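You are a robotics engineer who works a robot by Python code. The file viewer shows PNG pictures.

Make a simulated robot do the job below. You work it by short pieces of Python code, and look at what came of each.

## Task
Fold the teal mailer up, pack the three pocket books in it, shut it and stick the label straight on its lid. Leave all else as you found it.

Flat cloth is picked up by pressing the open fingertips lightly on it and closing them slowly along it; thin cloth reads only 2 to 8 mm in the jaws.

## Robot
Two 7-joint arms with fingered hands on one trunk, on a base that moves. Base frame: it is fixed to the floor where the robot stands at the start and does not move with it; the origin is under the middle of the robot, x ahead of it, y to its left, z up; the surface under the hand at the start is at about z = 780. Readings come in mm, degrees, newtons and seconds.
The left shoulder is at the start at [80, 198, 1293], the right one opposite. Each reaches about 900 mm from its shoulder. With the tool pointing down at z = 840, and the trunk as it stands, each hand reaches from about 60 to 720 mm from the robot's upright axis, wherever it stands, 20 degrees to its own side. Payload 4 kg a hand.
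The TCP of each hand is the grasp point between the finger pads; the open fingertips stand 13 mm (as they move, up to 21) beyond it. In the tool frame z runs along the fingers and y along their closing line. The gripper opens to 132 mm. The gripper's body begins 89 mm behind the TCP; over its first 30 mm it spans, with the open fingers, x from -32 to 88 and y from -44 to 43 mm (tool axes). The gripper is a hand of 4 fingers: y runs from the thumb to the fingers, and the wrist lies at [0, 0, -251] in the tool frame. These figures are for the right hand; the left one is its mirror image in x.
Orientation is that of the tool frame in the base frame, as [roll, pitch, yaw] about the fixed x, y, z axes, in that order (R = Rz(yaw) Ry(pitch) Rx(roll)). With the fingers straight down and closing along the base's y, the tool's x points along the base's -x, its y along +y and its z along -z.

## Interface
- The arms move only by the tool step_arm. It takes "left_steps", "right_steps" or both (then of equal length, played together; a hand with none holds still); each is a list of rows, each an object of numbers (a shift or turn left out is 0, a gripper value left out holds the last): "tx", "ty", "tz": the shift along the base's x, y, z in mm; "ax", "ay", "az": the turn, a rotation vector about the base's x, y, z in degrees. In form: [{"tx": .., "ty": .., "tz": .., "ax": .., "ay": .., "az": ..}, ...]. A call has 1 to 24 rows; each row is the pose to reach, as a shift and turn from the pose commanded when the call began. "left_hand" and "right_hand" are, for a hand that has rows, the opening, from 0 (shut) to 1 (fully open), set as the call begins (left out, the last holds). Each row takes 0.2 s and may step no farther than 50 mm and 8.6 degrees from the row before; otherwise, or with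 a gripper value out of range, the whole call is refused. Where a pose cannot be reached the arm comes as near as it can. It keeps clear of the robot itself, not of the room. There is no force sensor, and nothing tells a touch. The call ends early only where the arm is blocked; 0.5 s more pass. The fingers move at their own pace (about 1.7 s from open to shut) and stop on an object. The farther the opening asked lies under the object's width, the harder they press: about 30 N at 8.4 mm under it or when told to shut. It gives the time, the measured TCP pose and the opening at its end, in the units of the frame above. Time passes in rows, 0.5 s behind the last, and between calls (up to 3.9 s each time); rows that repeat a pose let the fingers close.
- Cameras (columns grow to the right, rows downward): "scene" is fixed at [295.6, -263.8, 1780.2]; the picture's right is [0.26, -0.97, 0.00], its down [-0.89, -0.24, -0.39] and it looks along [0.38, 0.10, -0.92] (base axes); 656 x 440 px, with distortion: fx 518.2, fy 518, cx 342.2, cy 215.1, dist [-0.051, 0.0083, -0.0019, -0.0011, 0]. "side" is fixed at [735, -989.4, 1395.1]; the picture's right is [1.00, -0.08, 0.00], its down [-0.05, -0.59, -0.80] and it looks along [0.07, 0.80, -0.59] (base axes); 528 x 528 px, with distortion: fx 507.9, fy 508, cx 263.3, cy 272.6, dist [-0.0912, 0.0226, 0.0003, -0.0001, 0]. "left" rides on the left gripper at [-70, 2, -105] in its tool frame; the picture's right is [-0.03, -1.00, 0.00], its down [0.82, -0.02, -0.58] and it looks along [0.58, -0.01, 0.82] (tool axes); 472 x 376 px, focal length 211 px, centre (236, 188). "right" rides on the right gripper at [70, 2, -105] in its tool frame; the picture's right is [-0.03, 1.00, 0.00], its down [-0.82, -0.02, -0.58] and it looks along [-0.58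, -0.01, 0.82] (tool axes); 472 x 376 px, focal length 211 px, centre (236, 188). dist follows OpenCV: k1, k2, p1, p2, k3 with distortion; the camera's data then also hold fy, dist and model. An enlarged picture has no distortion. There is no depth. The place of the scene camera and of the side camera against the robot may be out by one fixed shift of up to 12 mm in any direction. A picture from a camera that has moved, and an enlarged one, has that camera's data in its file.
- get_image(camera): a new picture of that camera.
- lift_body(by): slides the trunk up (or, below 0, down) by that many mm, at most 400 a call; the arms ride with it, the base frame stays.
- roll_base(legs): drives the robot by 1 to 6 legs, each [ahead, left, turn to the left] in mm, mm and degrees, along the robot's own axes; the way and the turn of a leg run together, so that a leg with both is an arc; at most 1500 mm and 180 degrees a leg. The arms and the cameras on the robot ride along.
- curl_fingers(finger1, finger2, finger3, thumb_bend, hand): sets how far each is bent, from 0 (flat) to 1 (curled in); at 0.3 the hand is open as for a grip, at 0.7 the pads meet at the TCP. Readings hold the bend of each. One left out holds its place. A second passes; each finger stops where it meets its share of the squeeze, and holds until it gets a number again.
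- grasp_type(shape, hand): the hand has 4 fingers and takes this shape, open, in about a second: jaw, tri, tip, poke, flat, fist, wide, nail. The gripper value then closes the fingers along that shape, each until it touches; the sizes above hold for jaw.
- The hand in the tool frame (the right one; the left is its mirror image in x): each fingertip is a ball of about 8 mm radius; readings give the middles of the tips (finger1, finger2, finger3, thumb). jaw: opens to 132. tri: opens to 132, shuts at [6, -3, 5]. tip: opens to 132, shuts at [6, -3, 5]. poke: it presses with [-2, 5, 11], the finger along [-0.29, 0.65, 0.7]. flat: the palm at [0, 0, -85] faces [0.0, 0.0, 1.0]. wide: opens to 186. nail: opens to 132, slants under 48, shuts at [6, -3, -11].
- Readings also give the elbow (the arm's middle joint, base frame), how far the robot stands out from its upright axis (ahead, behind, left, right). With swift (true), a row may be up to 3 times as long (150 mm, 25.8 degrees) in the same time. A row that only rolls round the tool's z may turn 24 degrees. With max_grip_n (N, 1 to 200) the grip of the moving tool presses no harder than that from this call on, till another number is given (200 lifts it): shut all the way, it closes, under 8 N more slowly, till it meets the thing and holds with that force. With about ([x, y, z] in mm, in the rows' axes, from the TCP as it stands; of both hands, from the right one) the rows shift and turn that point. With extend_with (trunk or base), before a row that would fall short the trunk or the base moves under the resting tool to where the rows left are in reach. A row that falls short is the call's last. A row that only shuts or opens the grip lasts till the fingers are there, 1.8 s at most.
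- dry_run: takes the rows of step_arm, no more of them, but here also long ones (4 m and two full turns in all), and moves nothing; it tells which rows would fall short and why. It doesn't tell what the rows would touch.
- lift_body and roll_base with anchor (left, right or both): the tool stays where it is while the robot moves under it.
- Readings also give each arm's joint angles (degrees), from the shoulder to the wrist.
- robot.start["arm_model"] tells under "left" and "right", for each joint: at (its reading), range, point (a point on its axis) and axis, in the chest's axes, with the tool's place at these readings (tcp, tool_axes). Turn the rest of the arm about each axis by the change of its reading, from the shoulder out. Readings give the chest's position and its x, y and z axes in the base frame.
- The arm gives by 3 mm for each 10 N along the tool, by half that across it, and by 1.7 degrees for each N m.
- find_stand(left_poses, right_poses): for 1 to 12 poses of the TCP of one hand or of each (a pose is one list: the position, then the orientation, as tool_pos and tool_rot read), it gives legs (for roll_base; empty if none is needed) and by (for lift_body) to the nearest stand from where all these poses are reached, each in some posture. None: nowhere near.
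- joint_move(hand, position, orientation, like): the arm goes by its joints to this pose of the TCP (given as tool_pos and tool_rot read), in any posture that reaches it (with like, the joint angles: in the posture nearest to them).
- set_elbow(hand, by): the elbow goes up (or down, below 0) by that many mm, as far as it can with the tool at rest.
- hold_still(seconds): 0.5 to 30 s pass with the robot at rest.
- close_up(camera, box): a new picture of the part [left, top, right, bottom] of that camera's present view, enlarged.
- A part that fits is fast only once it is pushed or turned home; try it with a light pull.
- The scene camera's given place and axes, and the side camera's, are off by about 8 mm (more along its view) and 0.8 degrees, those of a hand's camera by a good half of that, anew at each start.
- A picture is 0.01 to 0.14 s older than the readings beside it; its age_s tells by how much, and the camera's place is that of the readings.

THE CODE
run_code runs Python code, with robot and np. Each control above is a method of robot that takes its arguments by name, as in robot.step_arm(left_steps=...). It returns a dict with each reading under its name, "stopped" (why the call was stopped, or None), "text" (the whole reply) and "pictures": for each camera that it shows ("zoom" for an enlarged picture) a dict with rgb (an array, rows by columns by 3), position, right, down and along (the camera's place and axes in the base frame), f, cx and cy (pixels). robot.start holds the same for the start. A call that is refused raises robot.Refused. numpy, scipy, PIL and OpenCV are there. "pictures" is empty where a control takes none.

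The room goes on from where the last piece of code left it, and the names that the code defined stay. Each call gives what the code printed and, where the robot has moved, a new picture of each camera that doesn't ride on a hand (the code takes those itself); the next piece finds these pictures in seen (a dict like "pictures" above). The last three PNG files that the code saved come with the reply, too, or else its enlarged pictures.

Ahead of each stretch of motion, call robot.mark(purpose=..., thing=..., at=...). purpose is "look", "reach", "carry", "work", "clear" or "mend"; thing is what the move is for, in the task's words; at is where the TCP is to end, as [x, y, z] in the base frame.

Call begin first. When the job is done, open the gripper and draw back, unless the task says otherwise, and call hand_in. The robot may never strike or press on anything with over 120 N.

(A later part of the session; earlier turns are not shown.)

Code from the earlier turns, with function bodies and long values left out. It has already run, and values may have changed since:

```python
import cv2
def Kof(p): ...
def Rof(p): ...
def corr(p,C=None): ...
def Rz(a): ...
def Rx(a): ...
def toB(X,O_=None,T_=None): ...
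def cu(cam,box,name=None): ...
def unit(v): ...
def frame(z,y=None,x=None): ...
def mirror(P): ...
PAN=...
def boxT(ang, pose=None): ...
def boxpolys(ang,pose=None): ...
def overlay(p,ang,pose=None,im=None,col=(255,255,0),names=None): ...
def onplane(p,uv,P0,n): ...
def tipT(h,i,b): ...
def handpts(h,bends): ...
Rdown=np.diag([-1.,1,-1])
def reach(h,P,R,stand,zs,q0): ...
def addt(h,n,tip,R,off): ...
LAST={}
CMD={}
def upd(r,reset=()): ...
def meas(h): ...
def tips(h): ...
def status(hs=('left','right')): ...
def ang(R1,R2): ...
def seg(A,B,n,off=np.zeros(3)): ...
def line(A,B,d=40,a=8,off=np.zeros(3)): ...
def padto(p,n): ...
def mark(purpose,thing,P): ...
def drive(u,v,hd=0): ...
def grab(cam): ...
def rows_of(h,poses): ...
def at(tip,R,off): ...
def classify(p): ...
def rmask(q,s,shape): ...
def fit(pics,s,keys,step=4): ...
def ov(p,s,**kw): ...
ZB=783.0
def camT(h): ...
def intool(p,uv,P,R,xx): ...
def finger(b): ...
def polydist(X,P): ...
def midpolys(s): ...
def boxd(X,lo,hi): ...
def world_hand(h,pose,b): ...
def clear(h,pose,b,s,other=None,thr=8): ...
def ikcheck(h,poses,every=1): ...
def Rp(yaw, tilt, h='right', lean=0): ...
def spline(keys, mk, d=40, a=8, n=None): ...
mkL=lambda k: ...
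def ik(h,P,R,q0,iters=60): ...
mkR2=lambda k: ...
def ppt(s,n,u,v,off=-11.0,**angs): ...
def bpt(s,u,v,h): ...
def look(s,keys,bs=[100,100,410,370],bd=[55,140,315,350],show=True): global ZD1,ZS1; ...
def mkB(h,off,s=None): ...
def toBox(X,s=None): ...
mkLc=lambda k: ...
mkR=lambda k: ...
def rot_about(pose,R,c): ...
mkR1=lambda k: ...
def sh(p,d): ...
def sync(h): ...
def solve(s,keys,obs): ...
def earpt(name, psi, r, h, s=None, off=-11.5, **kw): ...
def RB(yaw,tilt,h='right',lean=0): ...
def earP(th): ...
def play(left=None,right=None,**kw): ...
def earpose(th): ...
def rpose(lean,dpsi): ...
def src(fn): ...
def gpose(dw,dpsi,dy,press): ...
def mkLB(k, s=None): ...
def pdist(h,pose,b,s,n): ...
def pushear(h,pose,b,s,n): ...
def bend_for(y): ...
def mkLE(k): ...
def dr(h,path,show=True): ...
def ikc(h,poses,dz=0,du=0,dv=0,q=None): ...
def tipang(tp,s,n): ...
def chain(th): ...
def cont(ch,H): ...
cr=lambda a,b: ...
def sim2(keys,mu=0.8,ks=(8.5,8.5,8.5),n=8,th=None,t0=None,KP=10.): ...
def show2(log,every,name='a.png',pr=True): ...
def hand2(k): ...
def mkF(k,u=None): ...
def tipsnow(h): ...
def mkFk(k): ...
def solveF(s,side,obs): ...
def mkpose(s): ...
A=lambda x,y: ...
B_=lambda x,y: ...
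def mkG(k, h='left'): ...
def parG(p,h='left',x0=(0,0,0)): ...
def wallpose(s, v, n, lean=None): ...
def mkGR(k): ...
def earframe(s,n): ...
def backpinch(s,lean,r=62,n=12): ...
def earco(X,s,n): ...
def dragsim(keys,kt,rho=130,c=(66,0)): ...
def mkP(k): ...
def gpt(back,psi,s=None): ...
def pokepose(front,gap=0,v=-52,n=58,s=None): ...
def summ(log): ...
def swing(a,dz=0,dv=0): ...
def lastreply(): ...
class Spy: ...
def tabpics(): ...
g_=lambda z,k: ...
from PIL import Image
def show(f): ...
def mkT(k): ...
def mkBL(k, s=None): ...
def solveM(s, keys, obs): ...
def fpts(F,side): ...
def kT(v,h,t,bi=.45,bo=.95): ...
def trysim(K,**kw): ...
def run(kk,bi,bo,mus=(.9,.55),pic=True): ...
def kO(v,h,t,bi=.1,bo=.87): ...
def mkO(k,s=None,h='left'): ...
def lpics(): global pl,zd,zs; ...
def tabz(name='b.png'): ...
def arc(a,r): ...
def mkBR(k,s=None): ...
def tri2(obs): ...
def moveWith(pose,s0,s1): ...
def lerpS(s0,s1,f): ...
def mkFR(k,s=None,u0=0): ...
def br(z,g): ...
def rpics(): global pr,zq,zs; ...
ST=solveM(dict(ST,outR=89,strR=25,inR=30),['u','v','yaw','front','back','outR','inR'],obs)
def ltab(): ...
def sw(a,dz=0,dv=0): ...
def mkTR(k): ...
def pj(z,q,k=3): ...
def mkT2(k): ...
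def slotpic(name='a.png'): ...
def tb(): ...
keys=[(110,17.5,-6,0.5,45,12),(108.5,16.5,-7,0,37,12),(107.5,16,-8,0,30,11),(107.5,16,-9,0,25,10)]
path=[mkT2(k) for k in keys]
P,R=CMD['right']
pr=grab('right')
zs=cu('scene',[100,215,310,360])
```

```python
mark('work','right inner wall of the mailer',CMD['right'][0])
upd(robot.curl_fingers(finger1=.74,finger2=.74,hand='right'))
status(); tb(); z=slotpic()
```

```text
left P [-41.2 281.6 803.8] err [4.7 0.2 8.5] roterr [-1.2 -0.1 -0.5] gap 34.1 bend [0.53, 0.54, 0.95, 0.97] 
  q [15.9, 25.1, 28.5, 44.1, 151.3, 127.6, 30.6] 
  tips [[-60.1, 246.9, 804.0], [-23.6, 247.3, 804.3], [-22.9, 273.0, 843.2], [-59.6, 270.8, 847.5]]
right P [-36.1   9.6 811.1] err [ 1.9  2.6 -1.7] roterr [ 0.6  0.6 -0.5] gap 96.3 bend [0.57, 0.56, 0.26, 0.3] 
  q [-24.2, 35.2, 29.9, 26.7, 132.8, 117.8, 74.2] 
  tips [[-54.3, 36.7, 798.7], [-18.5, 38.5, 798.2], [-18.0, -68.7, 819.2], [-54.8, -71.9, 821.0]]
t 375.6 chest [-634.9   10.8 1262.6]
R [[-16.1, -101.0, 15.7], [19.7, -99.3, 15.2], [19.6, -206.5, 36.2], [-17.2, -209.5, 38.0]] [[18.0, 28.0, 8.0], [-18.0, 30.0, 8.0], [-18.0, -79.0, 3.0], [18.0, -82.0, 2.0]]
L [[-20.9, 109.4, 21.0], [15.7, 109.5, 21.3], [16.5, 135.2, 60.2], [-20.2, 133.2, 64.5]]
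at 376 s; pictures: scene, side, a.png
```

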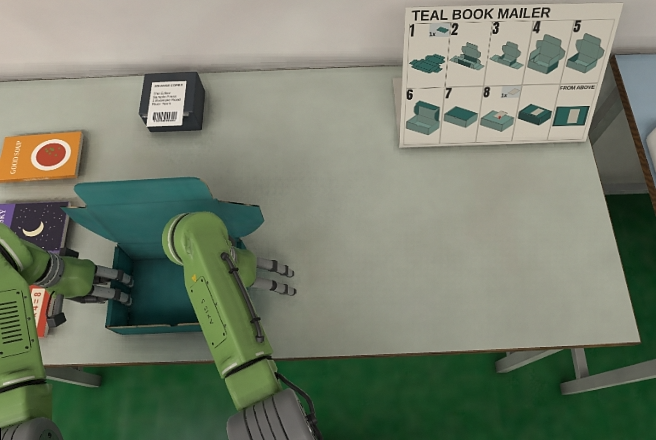

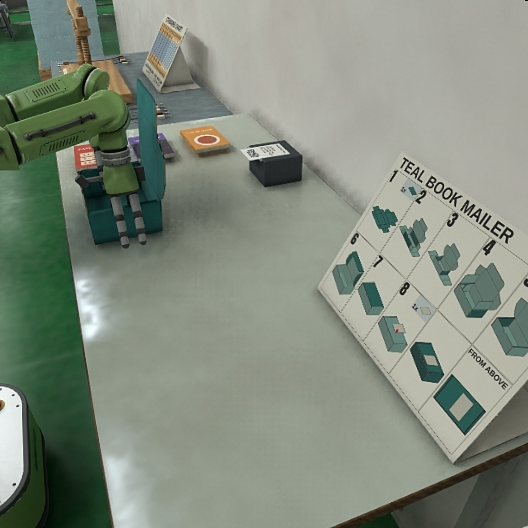

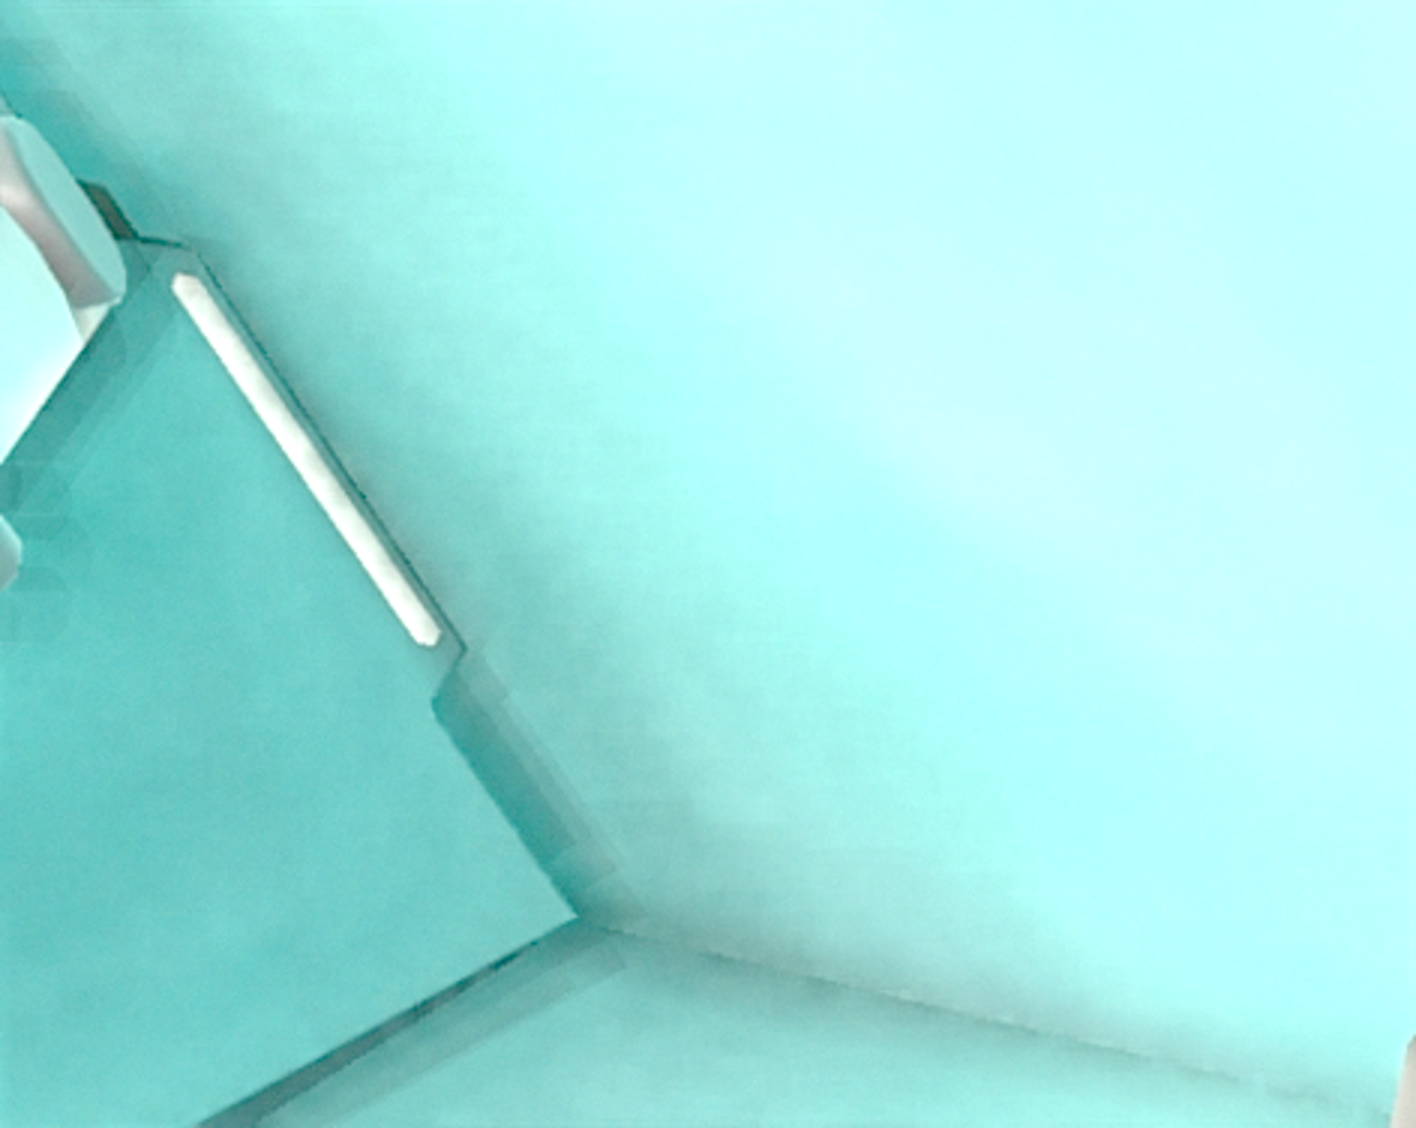

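```python
for k,v in PAN.items(): print(k,v)
upd(robot.hold_still(seconds=1.0)); status(); tb()
z=slotpic('a.png')
pr=cu('right',[200,0,360,128]); br(pr,2.0).resize((1416,1128)).save('b.png')
zq=cu('side',[80,180,170,270]); br(zq,1.8).resize((1056,1056)).save('c.png')
```

```text
base (None, None, None, [(-78, -122), (78, -122), (78, 122), (-78, 122)])
front ('base', (-78, 0), (0, 1), [(-78, -118.6), (-152, -118.6), (-152, 118.6), (-78, 118.6)])
back ('base', (78, 0), (0, -1), [(78, -118.6), (152.5, -118.6), (152.5, 118.6), (78, 118.6)])
lid ('back', (152.5, 0), (0, -1), [(152.5, -110.7), (303.5, -110.7), (303.5, 110.7), (152.5, 110.7)])
tuck ('lid', (303.5, 0), (0, -1), [(303.5, -105), (355, -105), (367, -100), (372, -88), (372, 88), (367, 100), (355, 105), (303.5, 105)])
feL ('front', (0, 118.6), (1, 0), [(-80.5, 118.6), (-80.5, 186), (-85, 190.5), (-134.3, 190.5), (-147, 165.3), (-150, 118.6)])
beL ('back', (0, 118.6), (1, 0), [(80.5, 118.6), (80.5, 186), (85, 190.5), (134.3, 190.5), (147, 165.3), (150, 118.6)])
outL ('base', (0, 122), (1, 0), [(-78.4, 122), (-78.4, 197.4), (78.4, 197.4), (78.4, 122)])
strL ('outL', (0, 197.4), (1, 0), [(-74, 197.4), (-74, 204.2), (74, 204.2), (74, 197.4)])
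inL ('strL', (0, 204.2), (1, 0), [(-74, 204.2), (-71.2, 276.7), (71.2, 276.7), (74, 204.2)])
wL ('lid', (0, 110.7), (1, 0), [(155, 110.7), (158, 126), (170, 143), (192, 161), (218.5, 176.2), (273.6, 176.2), (296, 110.7)])
feR ('front', (0, -118.6), (-1, 0), [(-80.5, -118.6), (-80.5, -186), (-85, -190.5), (-134.3, -190.5), (-147, -165.3), (-150, -118.6)])
beR ('back', (0, -118.6), (-1, 0), [(80.5, -118.6), (80.5, -186), (85, -190.5), (134.3, -190.5), (147, -165.3), (150, -118.6)])
outR ('base', (0, -122), (-1, 0), [(-78.4, -122), (-78.4, -197.4), (78.4, -197.4), (78.4, -122)])
strR ('outR', (0, -197.4), (-1, 0), [(-74, -197.4), (-74, -204.2), (74, -204.2), (74, -197.4)])
inR ('strR', (0, -204.2), (-1, 0), [(-74, -204.2), (-71.2, -276.7), (71.2, -276.7), (74, -204.2)])
wR ('lid', (0, -110.7), (-1, 0), [(155, -110.7), (158, -126), (170, -143), (192, -161), (218.5, -176.2), (273.6, -176.2), (296, -110.7)])
left P [-41.2 281.4 803.8] err [ 4.6 -0.   8.5] roterr [-1.3 -0.1 -0.4] gap 34.1 bend [0.53, 0.54, 0.95, 0.97] 
  q [15.9, 25.1, 28.5, 44.1, 151.3, 127.6, 30.6] 
  tips [[-60.1, 246.7, 804.1], [-23.6, 247.1, 804.4], [-22.9, 272.9, 843.2], [-59.7, 270.6, 847.5]]
right P [-36.    9.5 811. ] err [ 2.   2.4 -1.8] roterr [ 0.5  0.4 -0.6] gap 95.1 bend [0.58, 0.56, 0.26, 0.3] 
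  q [-24.2, 35.1, 29.9, 26.8, 132.8, 117.8, 74.3] 
  tips [[-54.3, 35.5, 800.5], [-17.5, 37.5, 799.9], [-18.1, -68.8, 819.3], [-54.9, -71.9, 821.0]]
t 376.9 chest [-634.8   10.7 1262.6]
R [[-16.2, -102.1, 17.5], [20.6, -100.3, 16.9], [19.5, -206.6, 36.3], [-17.3, -209.5, 38.0]] [[18.0, 27.0, 7.0], [-18.0, 29.0, 7.0], [-18.0, -79.0, 3.0], [18.0, -82.0, 2.0]]
L [[-20.9, 109.1, 21.1], [15.7, 109.3, 21.4], [16.5, 135.1, 60.2], [-20.3, 133.0, 64.5]]
at 377 s; pictures: scene, side, a.png, b.png, c.png
```

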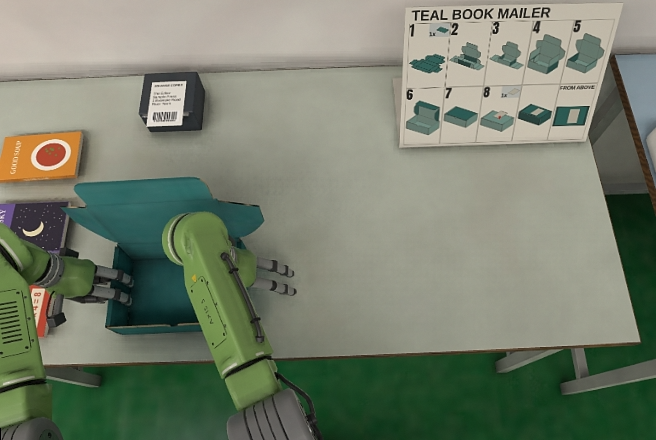

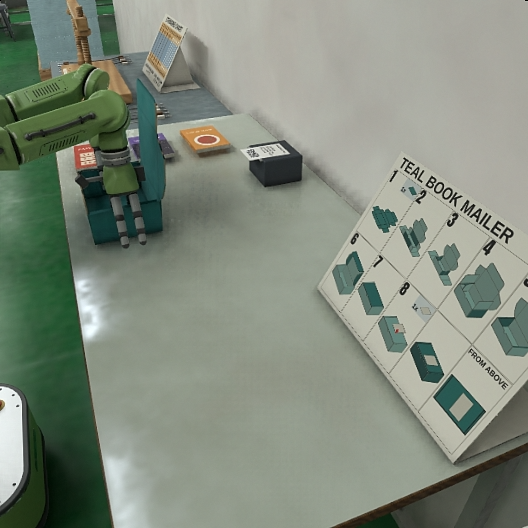

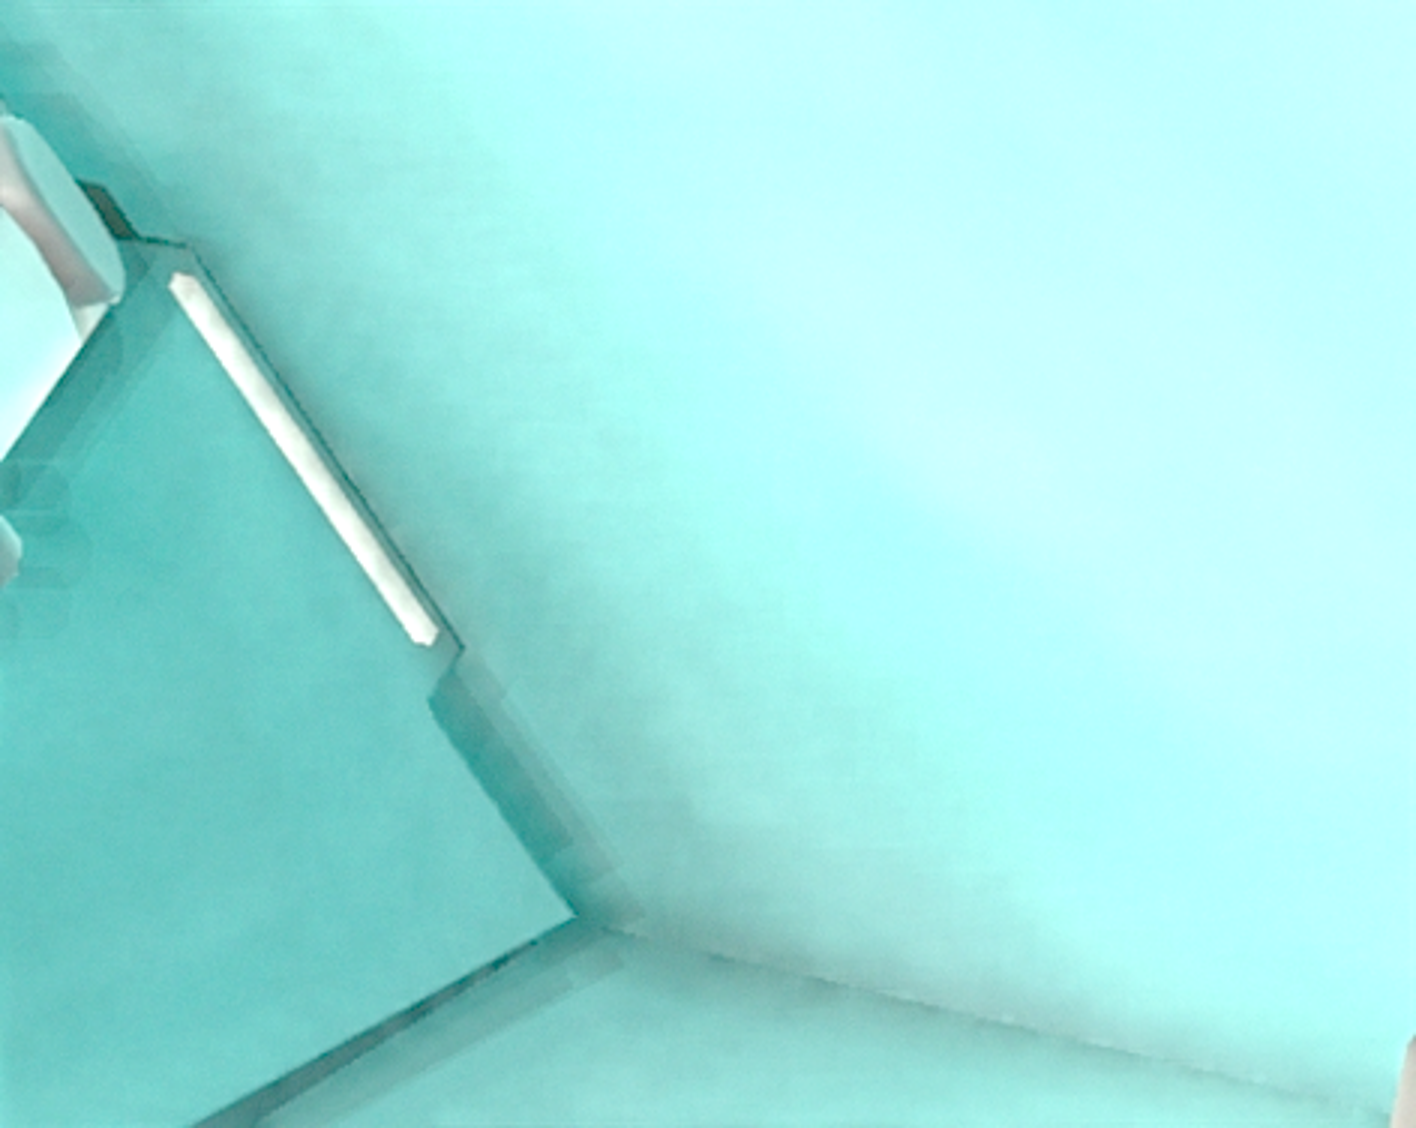

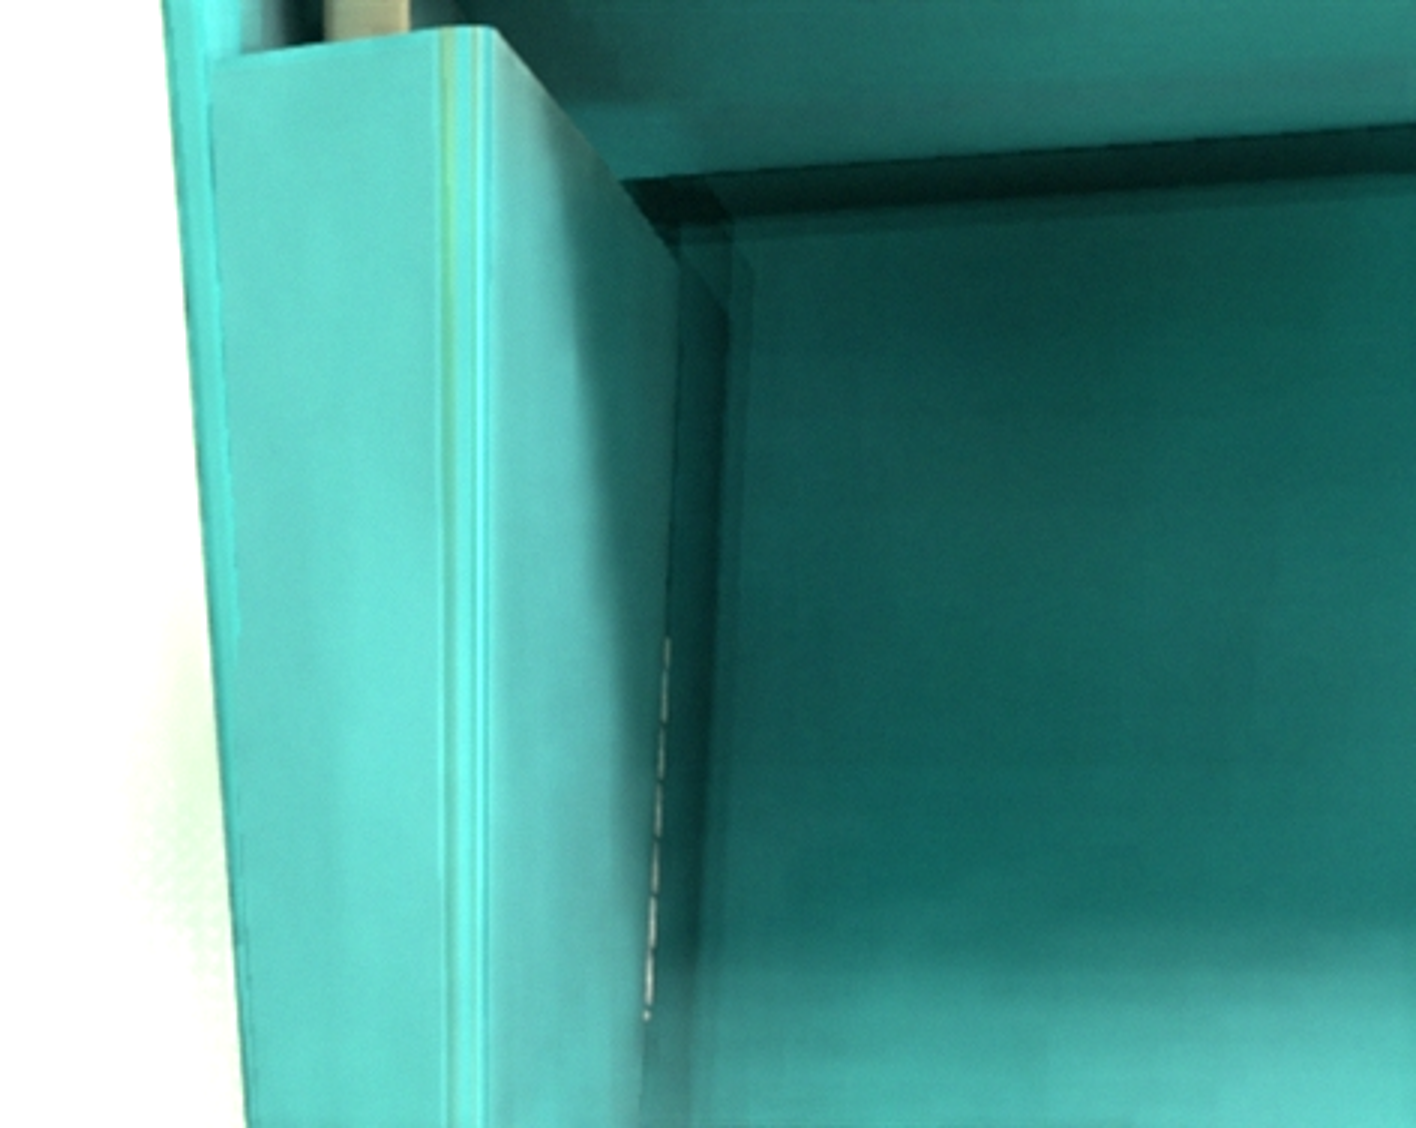

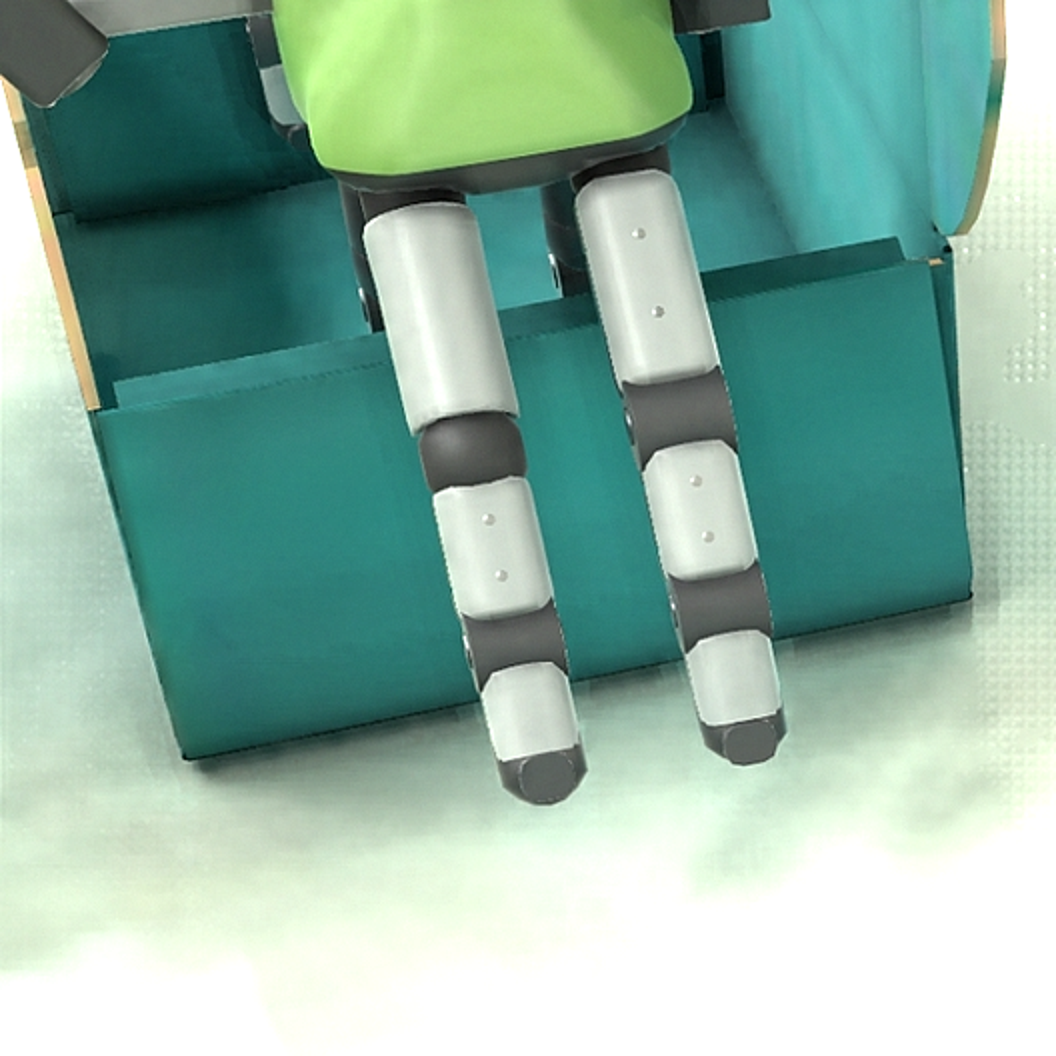

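```python
show(corr); show(tri2)
def ray(p,uv):
    K,d=Kof(p); x=np.array([(uv[0]-K[0,2])/K[0,0],(uv[1]-K[1,2])/K[1,1],1.0])
    if np.any(np.abs(d)>0):
        xx=cv2.undistortPoints(np.array([[uv]],float),K,np.asarray(d,float)).ravel(); x=np.array([xx[0],xx[1],1.0])
    D=Rof(p).T@x; O=np.array(p['position'],float)
    return toB(O), toB(O+D)-toB(O)
def onh(p,uv,h,s=None):
    O,D=ray(p,uv); t=(ZB+h-O[2])/D[2]; return toBox(O+t*D)
print('cam',toBox(ray(pr,(0,0))[0]).round(1))
for nm,uv,h in [('out outer',(165,10),74),('out inner',(250,10),74),('ear o',(325,15),70.5),('ear i',(410,15),70.5),('spine o',(215,70),75.3),('spine i',(440,28),78),('inner top',(495,30),77),('inner foot',(680,260),3),('stripe a',(668,640),1.5),('stripe b',(647,1018),1.5),('crease',(625,182),0),('crease2',(1400,125),0),('out far',(245,1120),74),('spine far',(442,1120),78),('inner far',(490,1120),77)]:
    print(nm,onh(pr,np.array(uv)/3,h).round(1))
```

```text
RESUME C to L1 COR to L2 C C C, p 'cam' BINARY_SUBSCR BINARY_SUBSCR c Rof + NULL p CALL R np linalg svd + NULL|self R CALL UNPACK_SEQUENCE U, _ Vt, U Vt @ R Rot from_rotvec + NULL|self np radians + NULL|self c 3 None BINARY_SLICE CALL CALL as_matrix + NULL|self CALL R @ R2 dict + NULL p CALL q np array + NULL|self p 'position' BINARY_SUBSCR CALL R T c None 3 BINARY_SLICE @ + q 'position' STORE_SUBSCR R2 UNPACK_SEQUENCE q 'right' STORE_SUBSCR q 'down' STORE_SUBSCR q 'along' STORE_SUBSCR q RETURN_VALUE
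obs RESUME 0 ('least_squares', scipy.optimize least_squares least_squares POP_TOP least_squares PUSH_NULL obs BUILD_TUPLE <code object <lambda> at 0x7fdec1e59610, file "code200", line 4> MAKE_FUNCTION closure np array + NULL|self BUILD_LIST (0, -150, 830.0 LIST_EXTEND CALL CALL r r x r fun round + NULL|self 1 CALL BUILD_TUPLE RETURN_VALUE 4>: COPY_FREE_VARS RESUME np concatenate + NULL|self obs GET_ITER p uv SWAP BUILD_LIST SWAP GET_ITER to L3 UNPACK_SEQUENCE p, uv proj + NULL corr + NULL p CALL toW + NULL X CALL CALL np array + NULL|self uv CALL - LIST_APPEND to L2 END_FOR POP_TOP SWAP uv p CALL RETURN_VALUE SWAP POP_TOP SWAP uv p RERAISE ExceptionTable: [5]
cam [ -67.5 -109.4  132.6]
out outer [ -74.9 -121.7   74. ]
out inner [ -74.8 -119.6   74. ]
ear o [ -75.  -118.3   70.5]
ear i [ -74.9 -116.1   70.5]
spine o [ -73.6 -120.3   75.3]
spine i [ -73.8 -114.6   78. ]
inner top [ -73.8 -113.4   77. ]
inner foot [ -71.9 -108.5    3. ]
stripe a [ -53.2 -107.8    1.5]
stripe b [ -30.4 -107.6    1.5]
crease [ -75.6 -111.7    0. ]
crease2 [-76.2 -71.7   0. ]
out far [ -47.6 -121.3   74. ]
spine far [ -49.  -114.5   78. ]
inner far [ -48.7 -113.1   77. ]
at 377 s; pictures: none, as the robot has not moved
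```

```python
P,R=CMD['right']
path=[(P+np.array([0,-4,1.2]),R),(P+np.array([0,-8,2.5]),R),(P+np.array([0,-12,3.5]),R)]
mark('work','right inner wall of the mailer',path[-1][0])
play(right=path+[path[-1]])
status(); tb(); z=slotpic()
```

```text
left P [-41.1 279.1 803.9] err [ 4.7 -2.4  8.6] roterr [-1.2 -0.1 -0.4] gap 34.2 bend [0.52, 0.53, 0.95, 0.96] 
  q [15.7, 25.0, 28.5, 44.2, 151.3, 127.6, 30.8] 
  tips [[-60.2, 243.2, 804.6], [-24.3, 243.1, 804.2], [-22.8, 270.5, 843.3], [-58.7, 267.7, 847.6]]
right P [-37.9   0.3 815.7] err [ 0.1  5.2 -0.6] roterr [ 0.8  0.5 -0.6] gap 97.6 bend [0.57, 0.55, 0.26, 0.3] 
  q [-23.2, 32.9, 32.6, 27.7, 132.0, 119.5, 72.2] 
  tips [[-55.4, 28.9, 804.5], [-19.5, 30.0, 803.7], [-20.0, -78.1, 823.6], [-56.8, -81.2, 825.3]]
t 377.7 chest [-635.    10.5 1262.7]
R [[-17.2, -108.7, 21.5], [18.7, -107.8, 20.7], [17.6, -215.9, 40.6], [-19.3, -218.8, 42.3]] [[18.0, 30.0, 7.0], [-18.0, 31.0, 8.0], [-18.0, -79.0, 3.0], [18.0, -82.0, 2.0]]
L [[-21.0, 105.6, 21.6], [14.9, 105.4, 21.2], [16.6, 132.7, 60.3], [-19.3, 130.1, 64.6]]
at 378 s; pictures: scene, side, a.png
```

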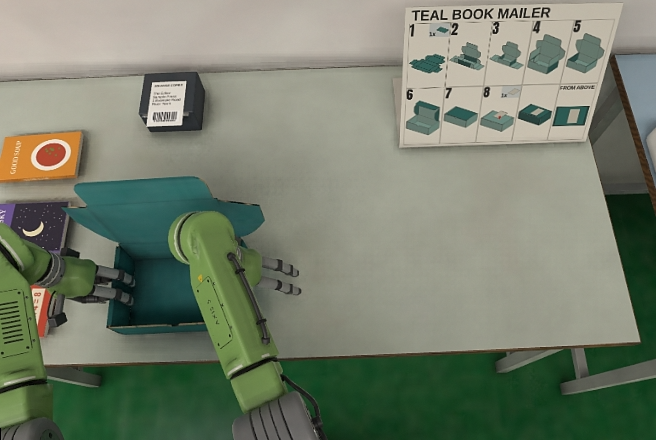

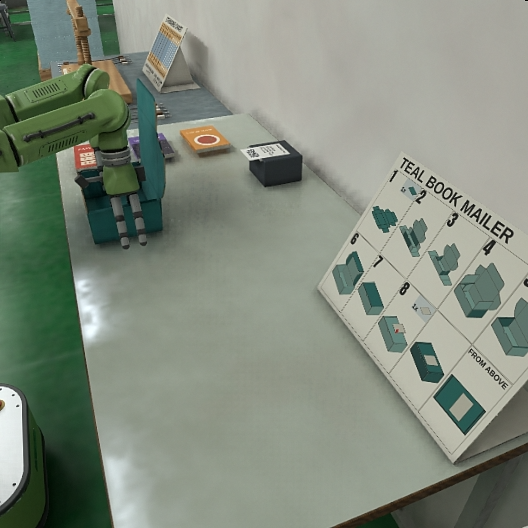

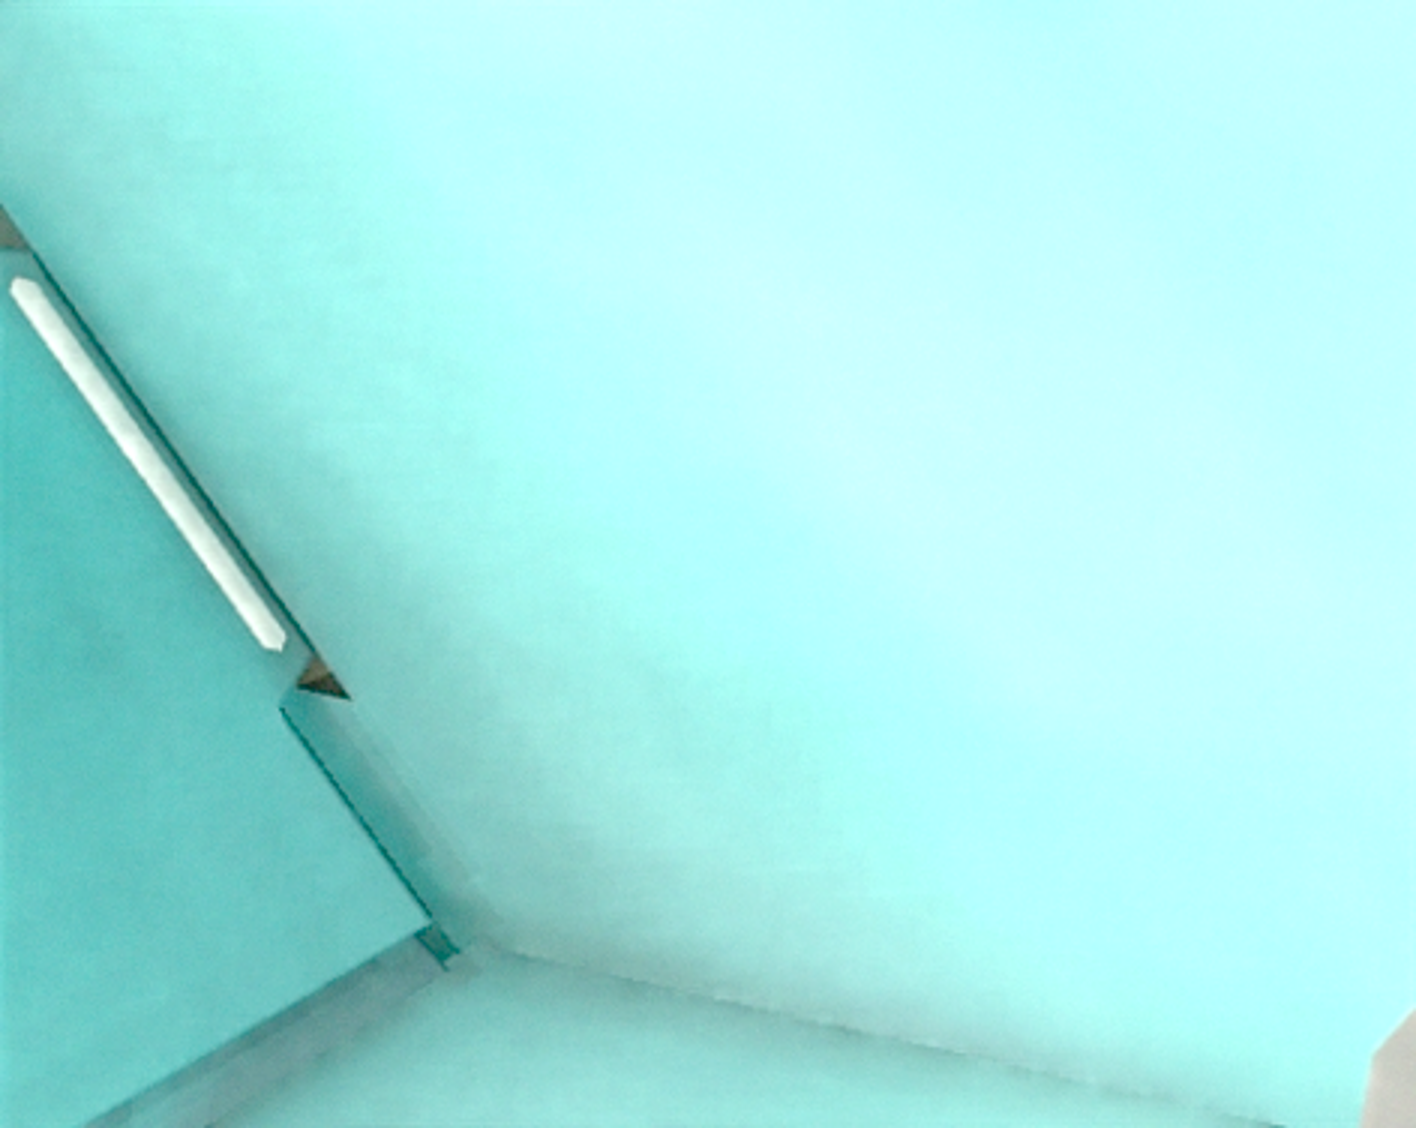

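```python
P,R=CMD['right']
path=[(P+np.array([0,-0.5,-4]),R),(P+np.array([0,-1,-8]),R),(P+np.array([0,-1.5,-12]),R)]
mark('work','right inner wall of the mailer',path[-1][0])
play(right=path+[path[-1]])
status(); tb(); z=slotpic()
```

```text
left P [-41.1 279.1 803.4] err [ 4.7 -2.4  8.1] roterr [-0.7 -0.2 -0.3] gap 34.2 bend [0.52, 0.53, 0.95, 0.96] 
  q [15.5, 25.1, 28.4, 44.2, 151.0, 127.4, 31.2] 
  tips [[-60.2, 243.1, 803.8], [-24.3, 243.2, 803.4], [-22.9, 270.2, 842.7], [-58.7, 267.3, 846.9]]
right P [-38.5  -0.5 810. ] err [-0.5  5.9  5.7] roterr [ 1.2  0.4 -0.4] gap 97.5 bend [0.56, 0.55, 0.26, 0.29] 
  q [-22.9, 33.2, 31.1, 28.1, 133.2, 117.9, 72.9] 
  tips [[-56.0, 28.2, 798.9], [-20.4, 29.1, 798.7], [-20.3, -78.9, 817.4], [-57.1, -82.1, 819.0]]
t 378.6 chest [-636.5   11.7 1262.5]
R [[-17.9, -109.4, 15.9], [17.7, -108.7, 15.7], [17.3, -216.6, 34.4], [-19.6, -219.7, 36.0]] [[18.0, 30.0, 7.0], [-18.0, 31.0, 7.0], [-18.0, -79.0, 3.0], [18.0, -82.0, 2.0]]
L [[-20.9, 105.5, 20.8], [15.0, 105.4, 20.4], [16.5, 132.4, 59.7], [-19.3, 129.7, 63.9]]
at 379 s; pictures: scene, side, a.png
```

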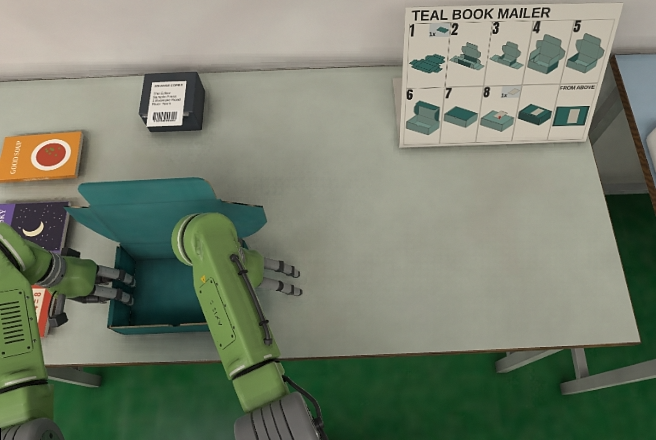

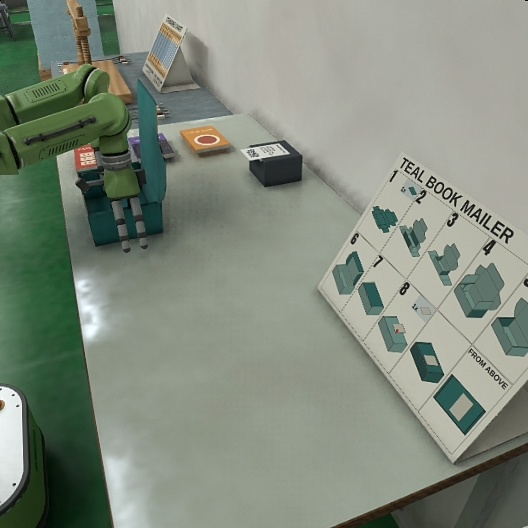

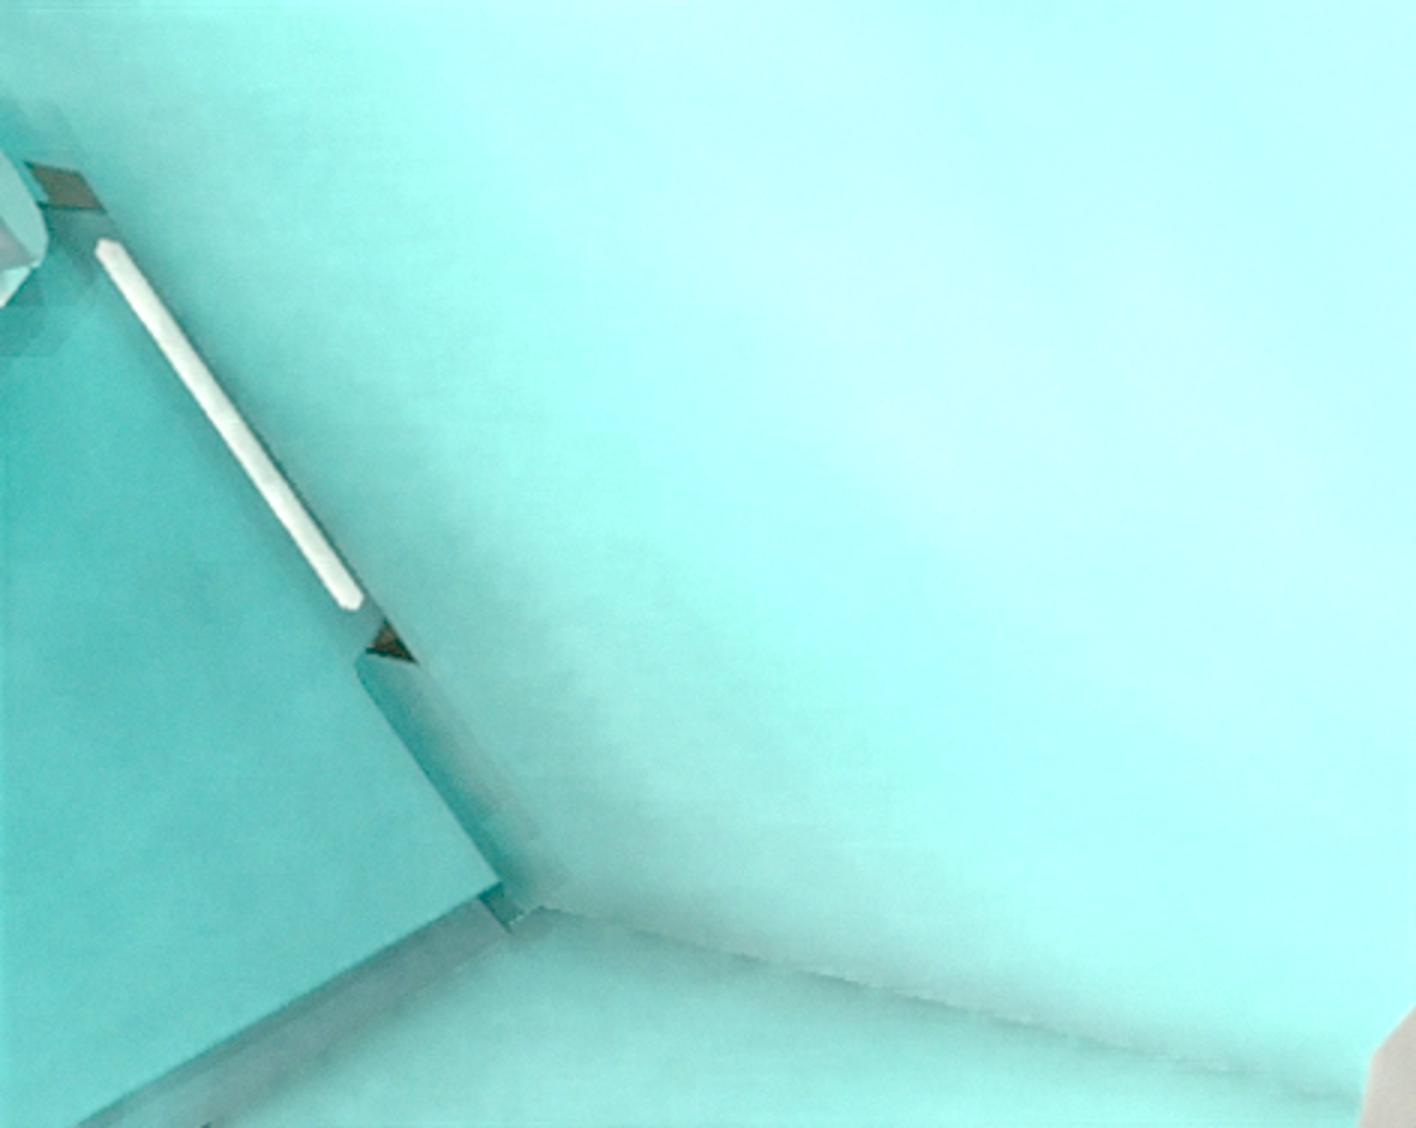

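```python
ST.update(v=137.7,outR=90,strR=68,inR=112)
print(finger(.55).round(1))
def topcontact(tilt,htip,b=.555,vtip=-106.5):
    F=finger(b); c,s=np.cos(np.radians(tilt)),np.sin(np.radians(tilt))
    Y=np.array([c,s]); Z=np.array([s,-c])
    pts=np.array([f[0]*Y+f[1]*Z for f in F]); pts=pts-pts[-1]+np.array([vtip,htip])
    top=np.array([-115.4,76.5]); out=[]
    for i in range(3):
        a,bb=pts[i],pts[i+1]; t=np.clip((top-a)@(bb-a)/((bb-a)@(bb-a)),0,1); q=a+t*(bb-a)
        out.append((np.linalg.norm(top-q),i,t,(top-q)/np.linalg.norm(top-q)))
    d,i,t,n=min(out,key=lambda x:x[0]); return round(d-1.5,1),i,round(t,2),n.round(2),pts[0].round(0)
for ht in (14,18,22,26):
    for tl in (0,8,12,16,20,24): print(ht,tl,topcontact(tl,ht))
print('left now',topcontact(15.3,20.6,b=.525))
```

```text
[[ 24.  -88. ]
 [ 53.8 -46.1]
 [ 47.7 -13. ]
 [ 32.7   5. ]]
14 0 (np.float64(16.8), 0, np.float64(0.48), array([-0.82, -0.57]), array([-114.,  107.]))
14 8 (np.float64(9.2), 0, np.float64(0.56), array([-0.73, -0.68]), array([-127.,  105.]))
14 12 (np.float64(5.7), 0, np.float64(0.62), array([-0.68, -0.73]), array([-134.,  103.]))
14 16 (np.float64(2.3), 0, np.float64(0.67), array([-0.63, -0.78]), array([-140.,  101.]))
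14 20 (np.float64(-0.8), 0, np.float64(0.73), array([-0.57, -0.82]), array([-146.,   99.]))
14 24 (np.float64(0.7), 0, np.float64(0.8), array([0.52, 0.86]), array([-152.,   96.]))
18 0 (np.float64(19.0), 0, np.float64(0.54), array([-0.82, -0.57]), array([-114.,  111.]))
18 8 (np.float64(11.9), 0, np.float64(0.62), array([-0.73, -0.68]), array([-127.,  109.]))
18 12 (np.float64(8.6), 0, np.float64(0.67), array([-0.68, -0.73]), array([-134.,  107.]))
18 16 (np.float64(5.4), 0, np.float64(0.72), array([-0.63, -0.78]), array([-140.,  105.]))
18 20 (np.float64(2.5), 0, np.float64(0.78), array([-0.57, -0.82]), array([-146.,  103.]))
18 24 (np.float64(-0.3), 0, np.float64(0.84), array([-0.52, -0.86]), array([-152.,  100.]))
22 0 (np.float64(21.3), 0, np.float64(0.6), array([-0.82, -0.57]), array([-114.,  115.]))
22 8 (np.float64(14.6), 0, np.float64(0.68), array([-0.73, -0.68]), array([-127.,  113.]))
22 12 (np.float64(11.5), 0, np.float64(0.72), array([-0.68, -0.73]), array([-134.,  111.]))
22 16 (np.float64(8.5), 0, np.float64(0.77), array([-0.63, -0.78]), array([-140.,  109.]))
22 20 (np.float64(5.8), 0, np.float64(0.82), array([-0.57, -0.82]), array([-146.,  107.]))
22 24 (np.float64(3.2), 0, np.float64(0.88), array([-0.52, -0.86]), array([-152.,  104.]))
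26 0 (np.float64(23.6), 0, np.float64(0.67), array([-0.82, -0.57]), array([-114.,  119.]))
26 8 (np.float64(17.4), 0, np.float64(0.73), array([-0.73, -0.68]), array([-127.,  117.]))
26 12 (np.float64(14.4), 0, np.float64(0.77), array([-0.68, -0.73]), array([-134.,  115.]))
26 16 (np.float64(11.6), 0, np.float64(0.82), array([-0.63, -0.78]), array([-140.,  113.]))
26 20 (np.float64(9.0), 0, np.float64(0.87), array([-0.57, -0.82]), array([-146.,  111.]))
26 24 (np.float64(6.6), 0, np.float64(0.92), array([-0.52, -0.86]), array([-152.,  108.]))
left now (np.float64(6.0), 0, np.float64(0.79), array([-0.6, -0.8]), array([-143.,  107.]))
at 379 s; pictures: none, as the robot has not moved
```

```python
P,R=CMD['right']
tipc=P+R@np.array([0,30.5,7.0]); print(toBox(tipc))
def tl(t,dv=0,dz=0): 
    Rn=Rz(ST['yaw'])@Rx(t)@Rdown
    return at(tipc+np.array([0,dv,dz]),Rn,np.array([0,30.5,7.0]))
path=[tl(-3,0,0.8),tl(3,0,1.6),tl(8,0,1.5),tl(12,0,-1)]
mark('work','top of the right side wall',path[-1][0])
print(dr('right',path))
upd(robot.curl_fingers(finger3=.75,thumb_bend=.75,hand='right'))
status(('right',)); tb()
```

```text
[  -0.07 -115.1     9.6 ]
4 every row is in reach
every row is in reach
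right P [-38.4  -0.5 809.8] err [-0.4  5.9  5.5] roterr [ 1.4  0.4 -0.5] gap 15.5 bend [0.56, 0.55, 0.58, 0.75] 
  q [-22.8, 33.2, 31.1, 28.1, 133.4, 117.8, 72.8] 
  tips [[-55.9, 28.2, 798.8], [-20.3, 29.1, 798.6], [-20.8, -27.9, 804.1], [-56.8, -0.2, 808.8]]
t 379.8 chest [-636.6   11.7 1262.4]
R [[-17.7, -109.4, 15.8], [17.9, -108.7, 15.6], [17.0, -165.7, 21.1], [-18.8, -137.8, 25.8]] [[18.0, 30.0, 7.0], [-18.0, 31.0, 7.0], [-18.0, -26.0, 9.0], [18.0, 0.0, 1.0]]
L [[-20.9, 105.5, 20.8], [15.0, 105.4, 20.4], [16.5, 132.4, 59.7], [-19.3, 129.7, 63.9]]
at 380 s; pictures: scene, side
```

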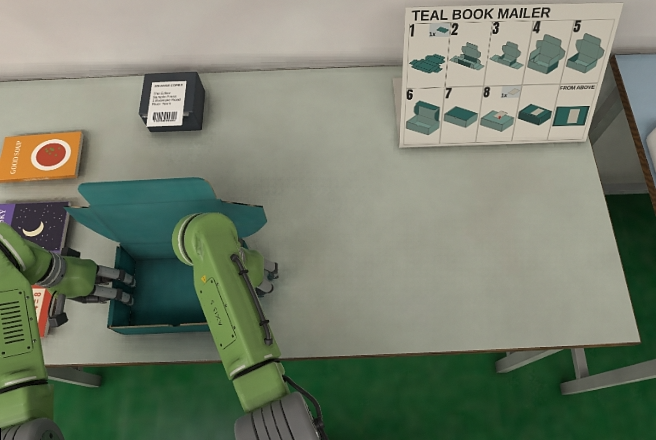

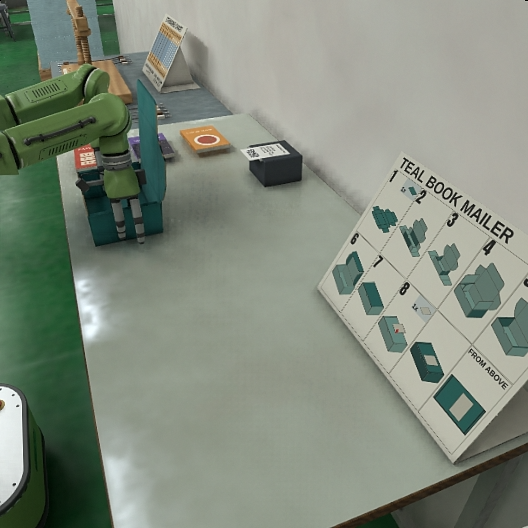

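```python
play(right=[tl(-7,0,0.3)]+path+[path[-1]])
status(); tb(); z=slotpic()
```

```text
left P [-41.3 278.8 803.5] err [ 4.5 -2.7  8.2] roterr [-0.7 -0.2 -0.3] gap 34.2 bend [0.52, 0.53, 0.95, 0.96] 
  q [15.4, 25.2, 28.3, 44.1, 151.0, 127.4, 31.3] 
  tips [[-60.4, 242.8, 803.9], [-24.5, 242.8, 803.5], [-23.1, 269.8, 842.8], [-58.9, 266.9, 847.0]]
right P [-37.   -3.5 798.5] err [1.  5.2 6.4] roterr [ 0.9  0.1 -0.3] gap 15.3 bend [0.56, 0.55, 0.71, 0.75] 
  q [-13.8, 23.8, 33.3, 38.7, 155.2, 113.4, 67.5] 
  tips [[-54.5, 27.3, 798.2], [-19.0, 30.4, 798.7], [-18.9, -9.1, 795.5], [-55.1, -2.0, 798.0]]
t 381.3 chest [-636.8   10.6 1263. ]
R [[-16.4, -110.3, 15.2], [19.1, -107.4, 15.7], [19.0, -146.9, 12.5], [-17.1, -139.6, 15.0]] [[18.0, 30.0, 7.0], [-18.0, 33.0, 7.0], [-18.0, -6.0, 2.0], [18.0, 1.0, 1.0]]
L [[-21.1, 105.2, 20.9], [14.8, 105.0, 20.5], [16.3, 132.1, 59.8], [-19.6, 129.3, 64.0]]
at 381 s; pictures: scene, side, a.png
```

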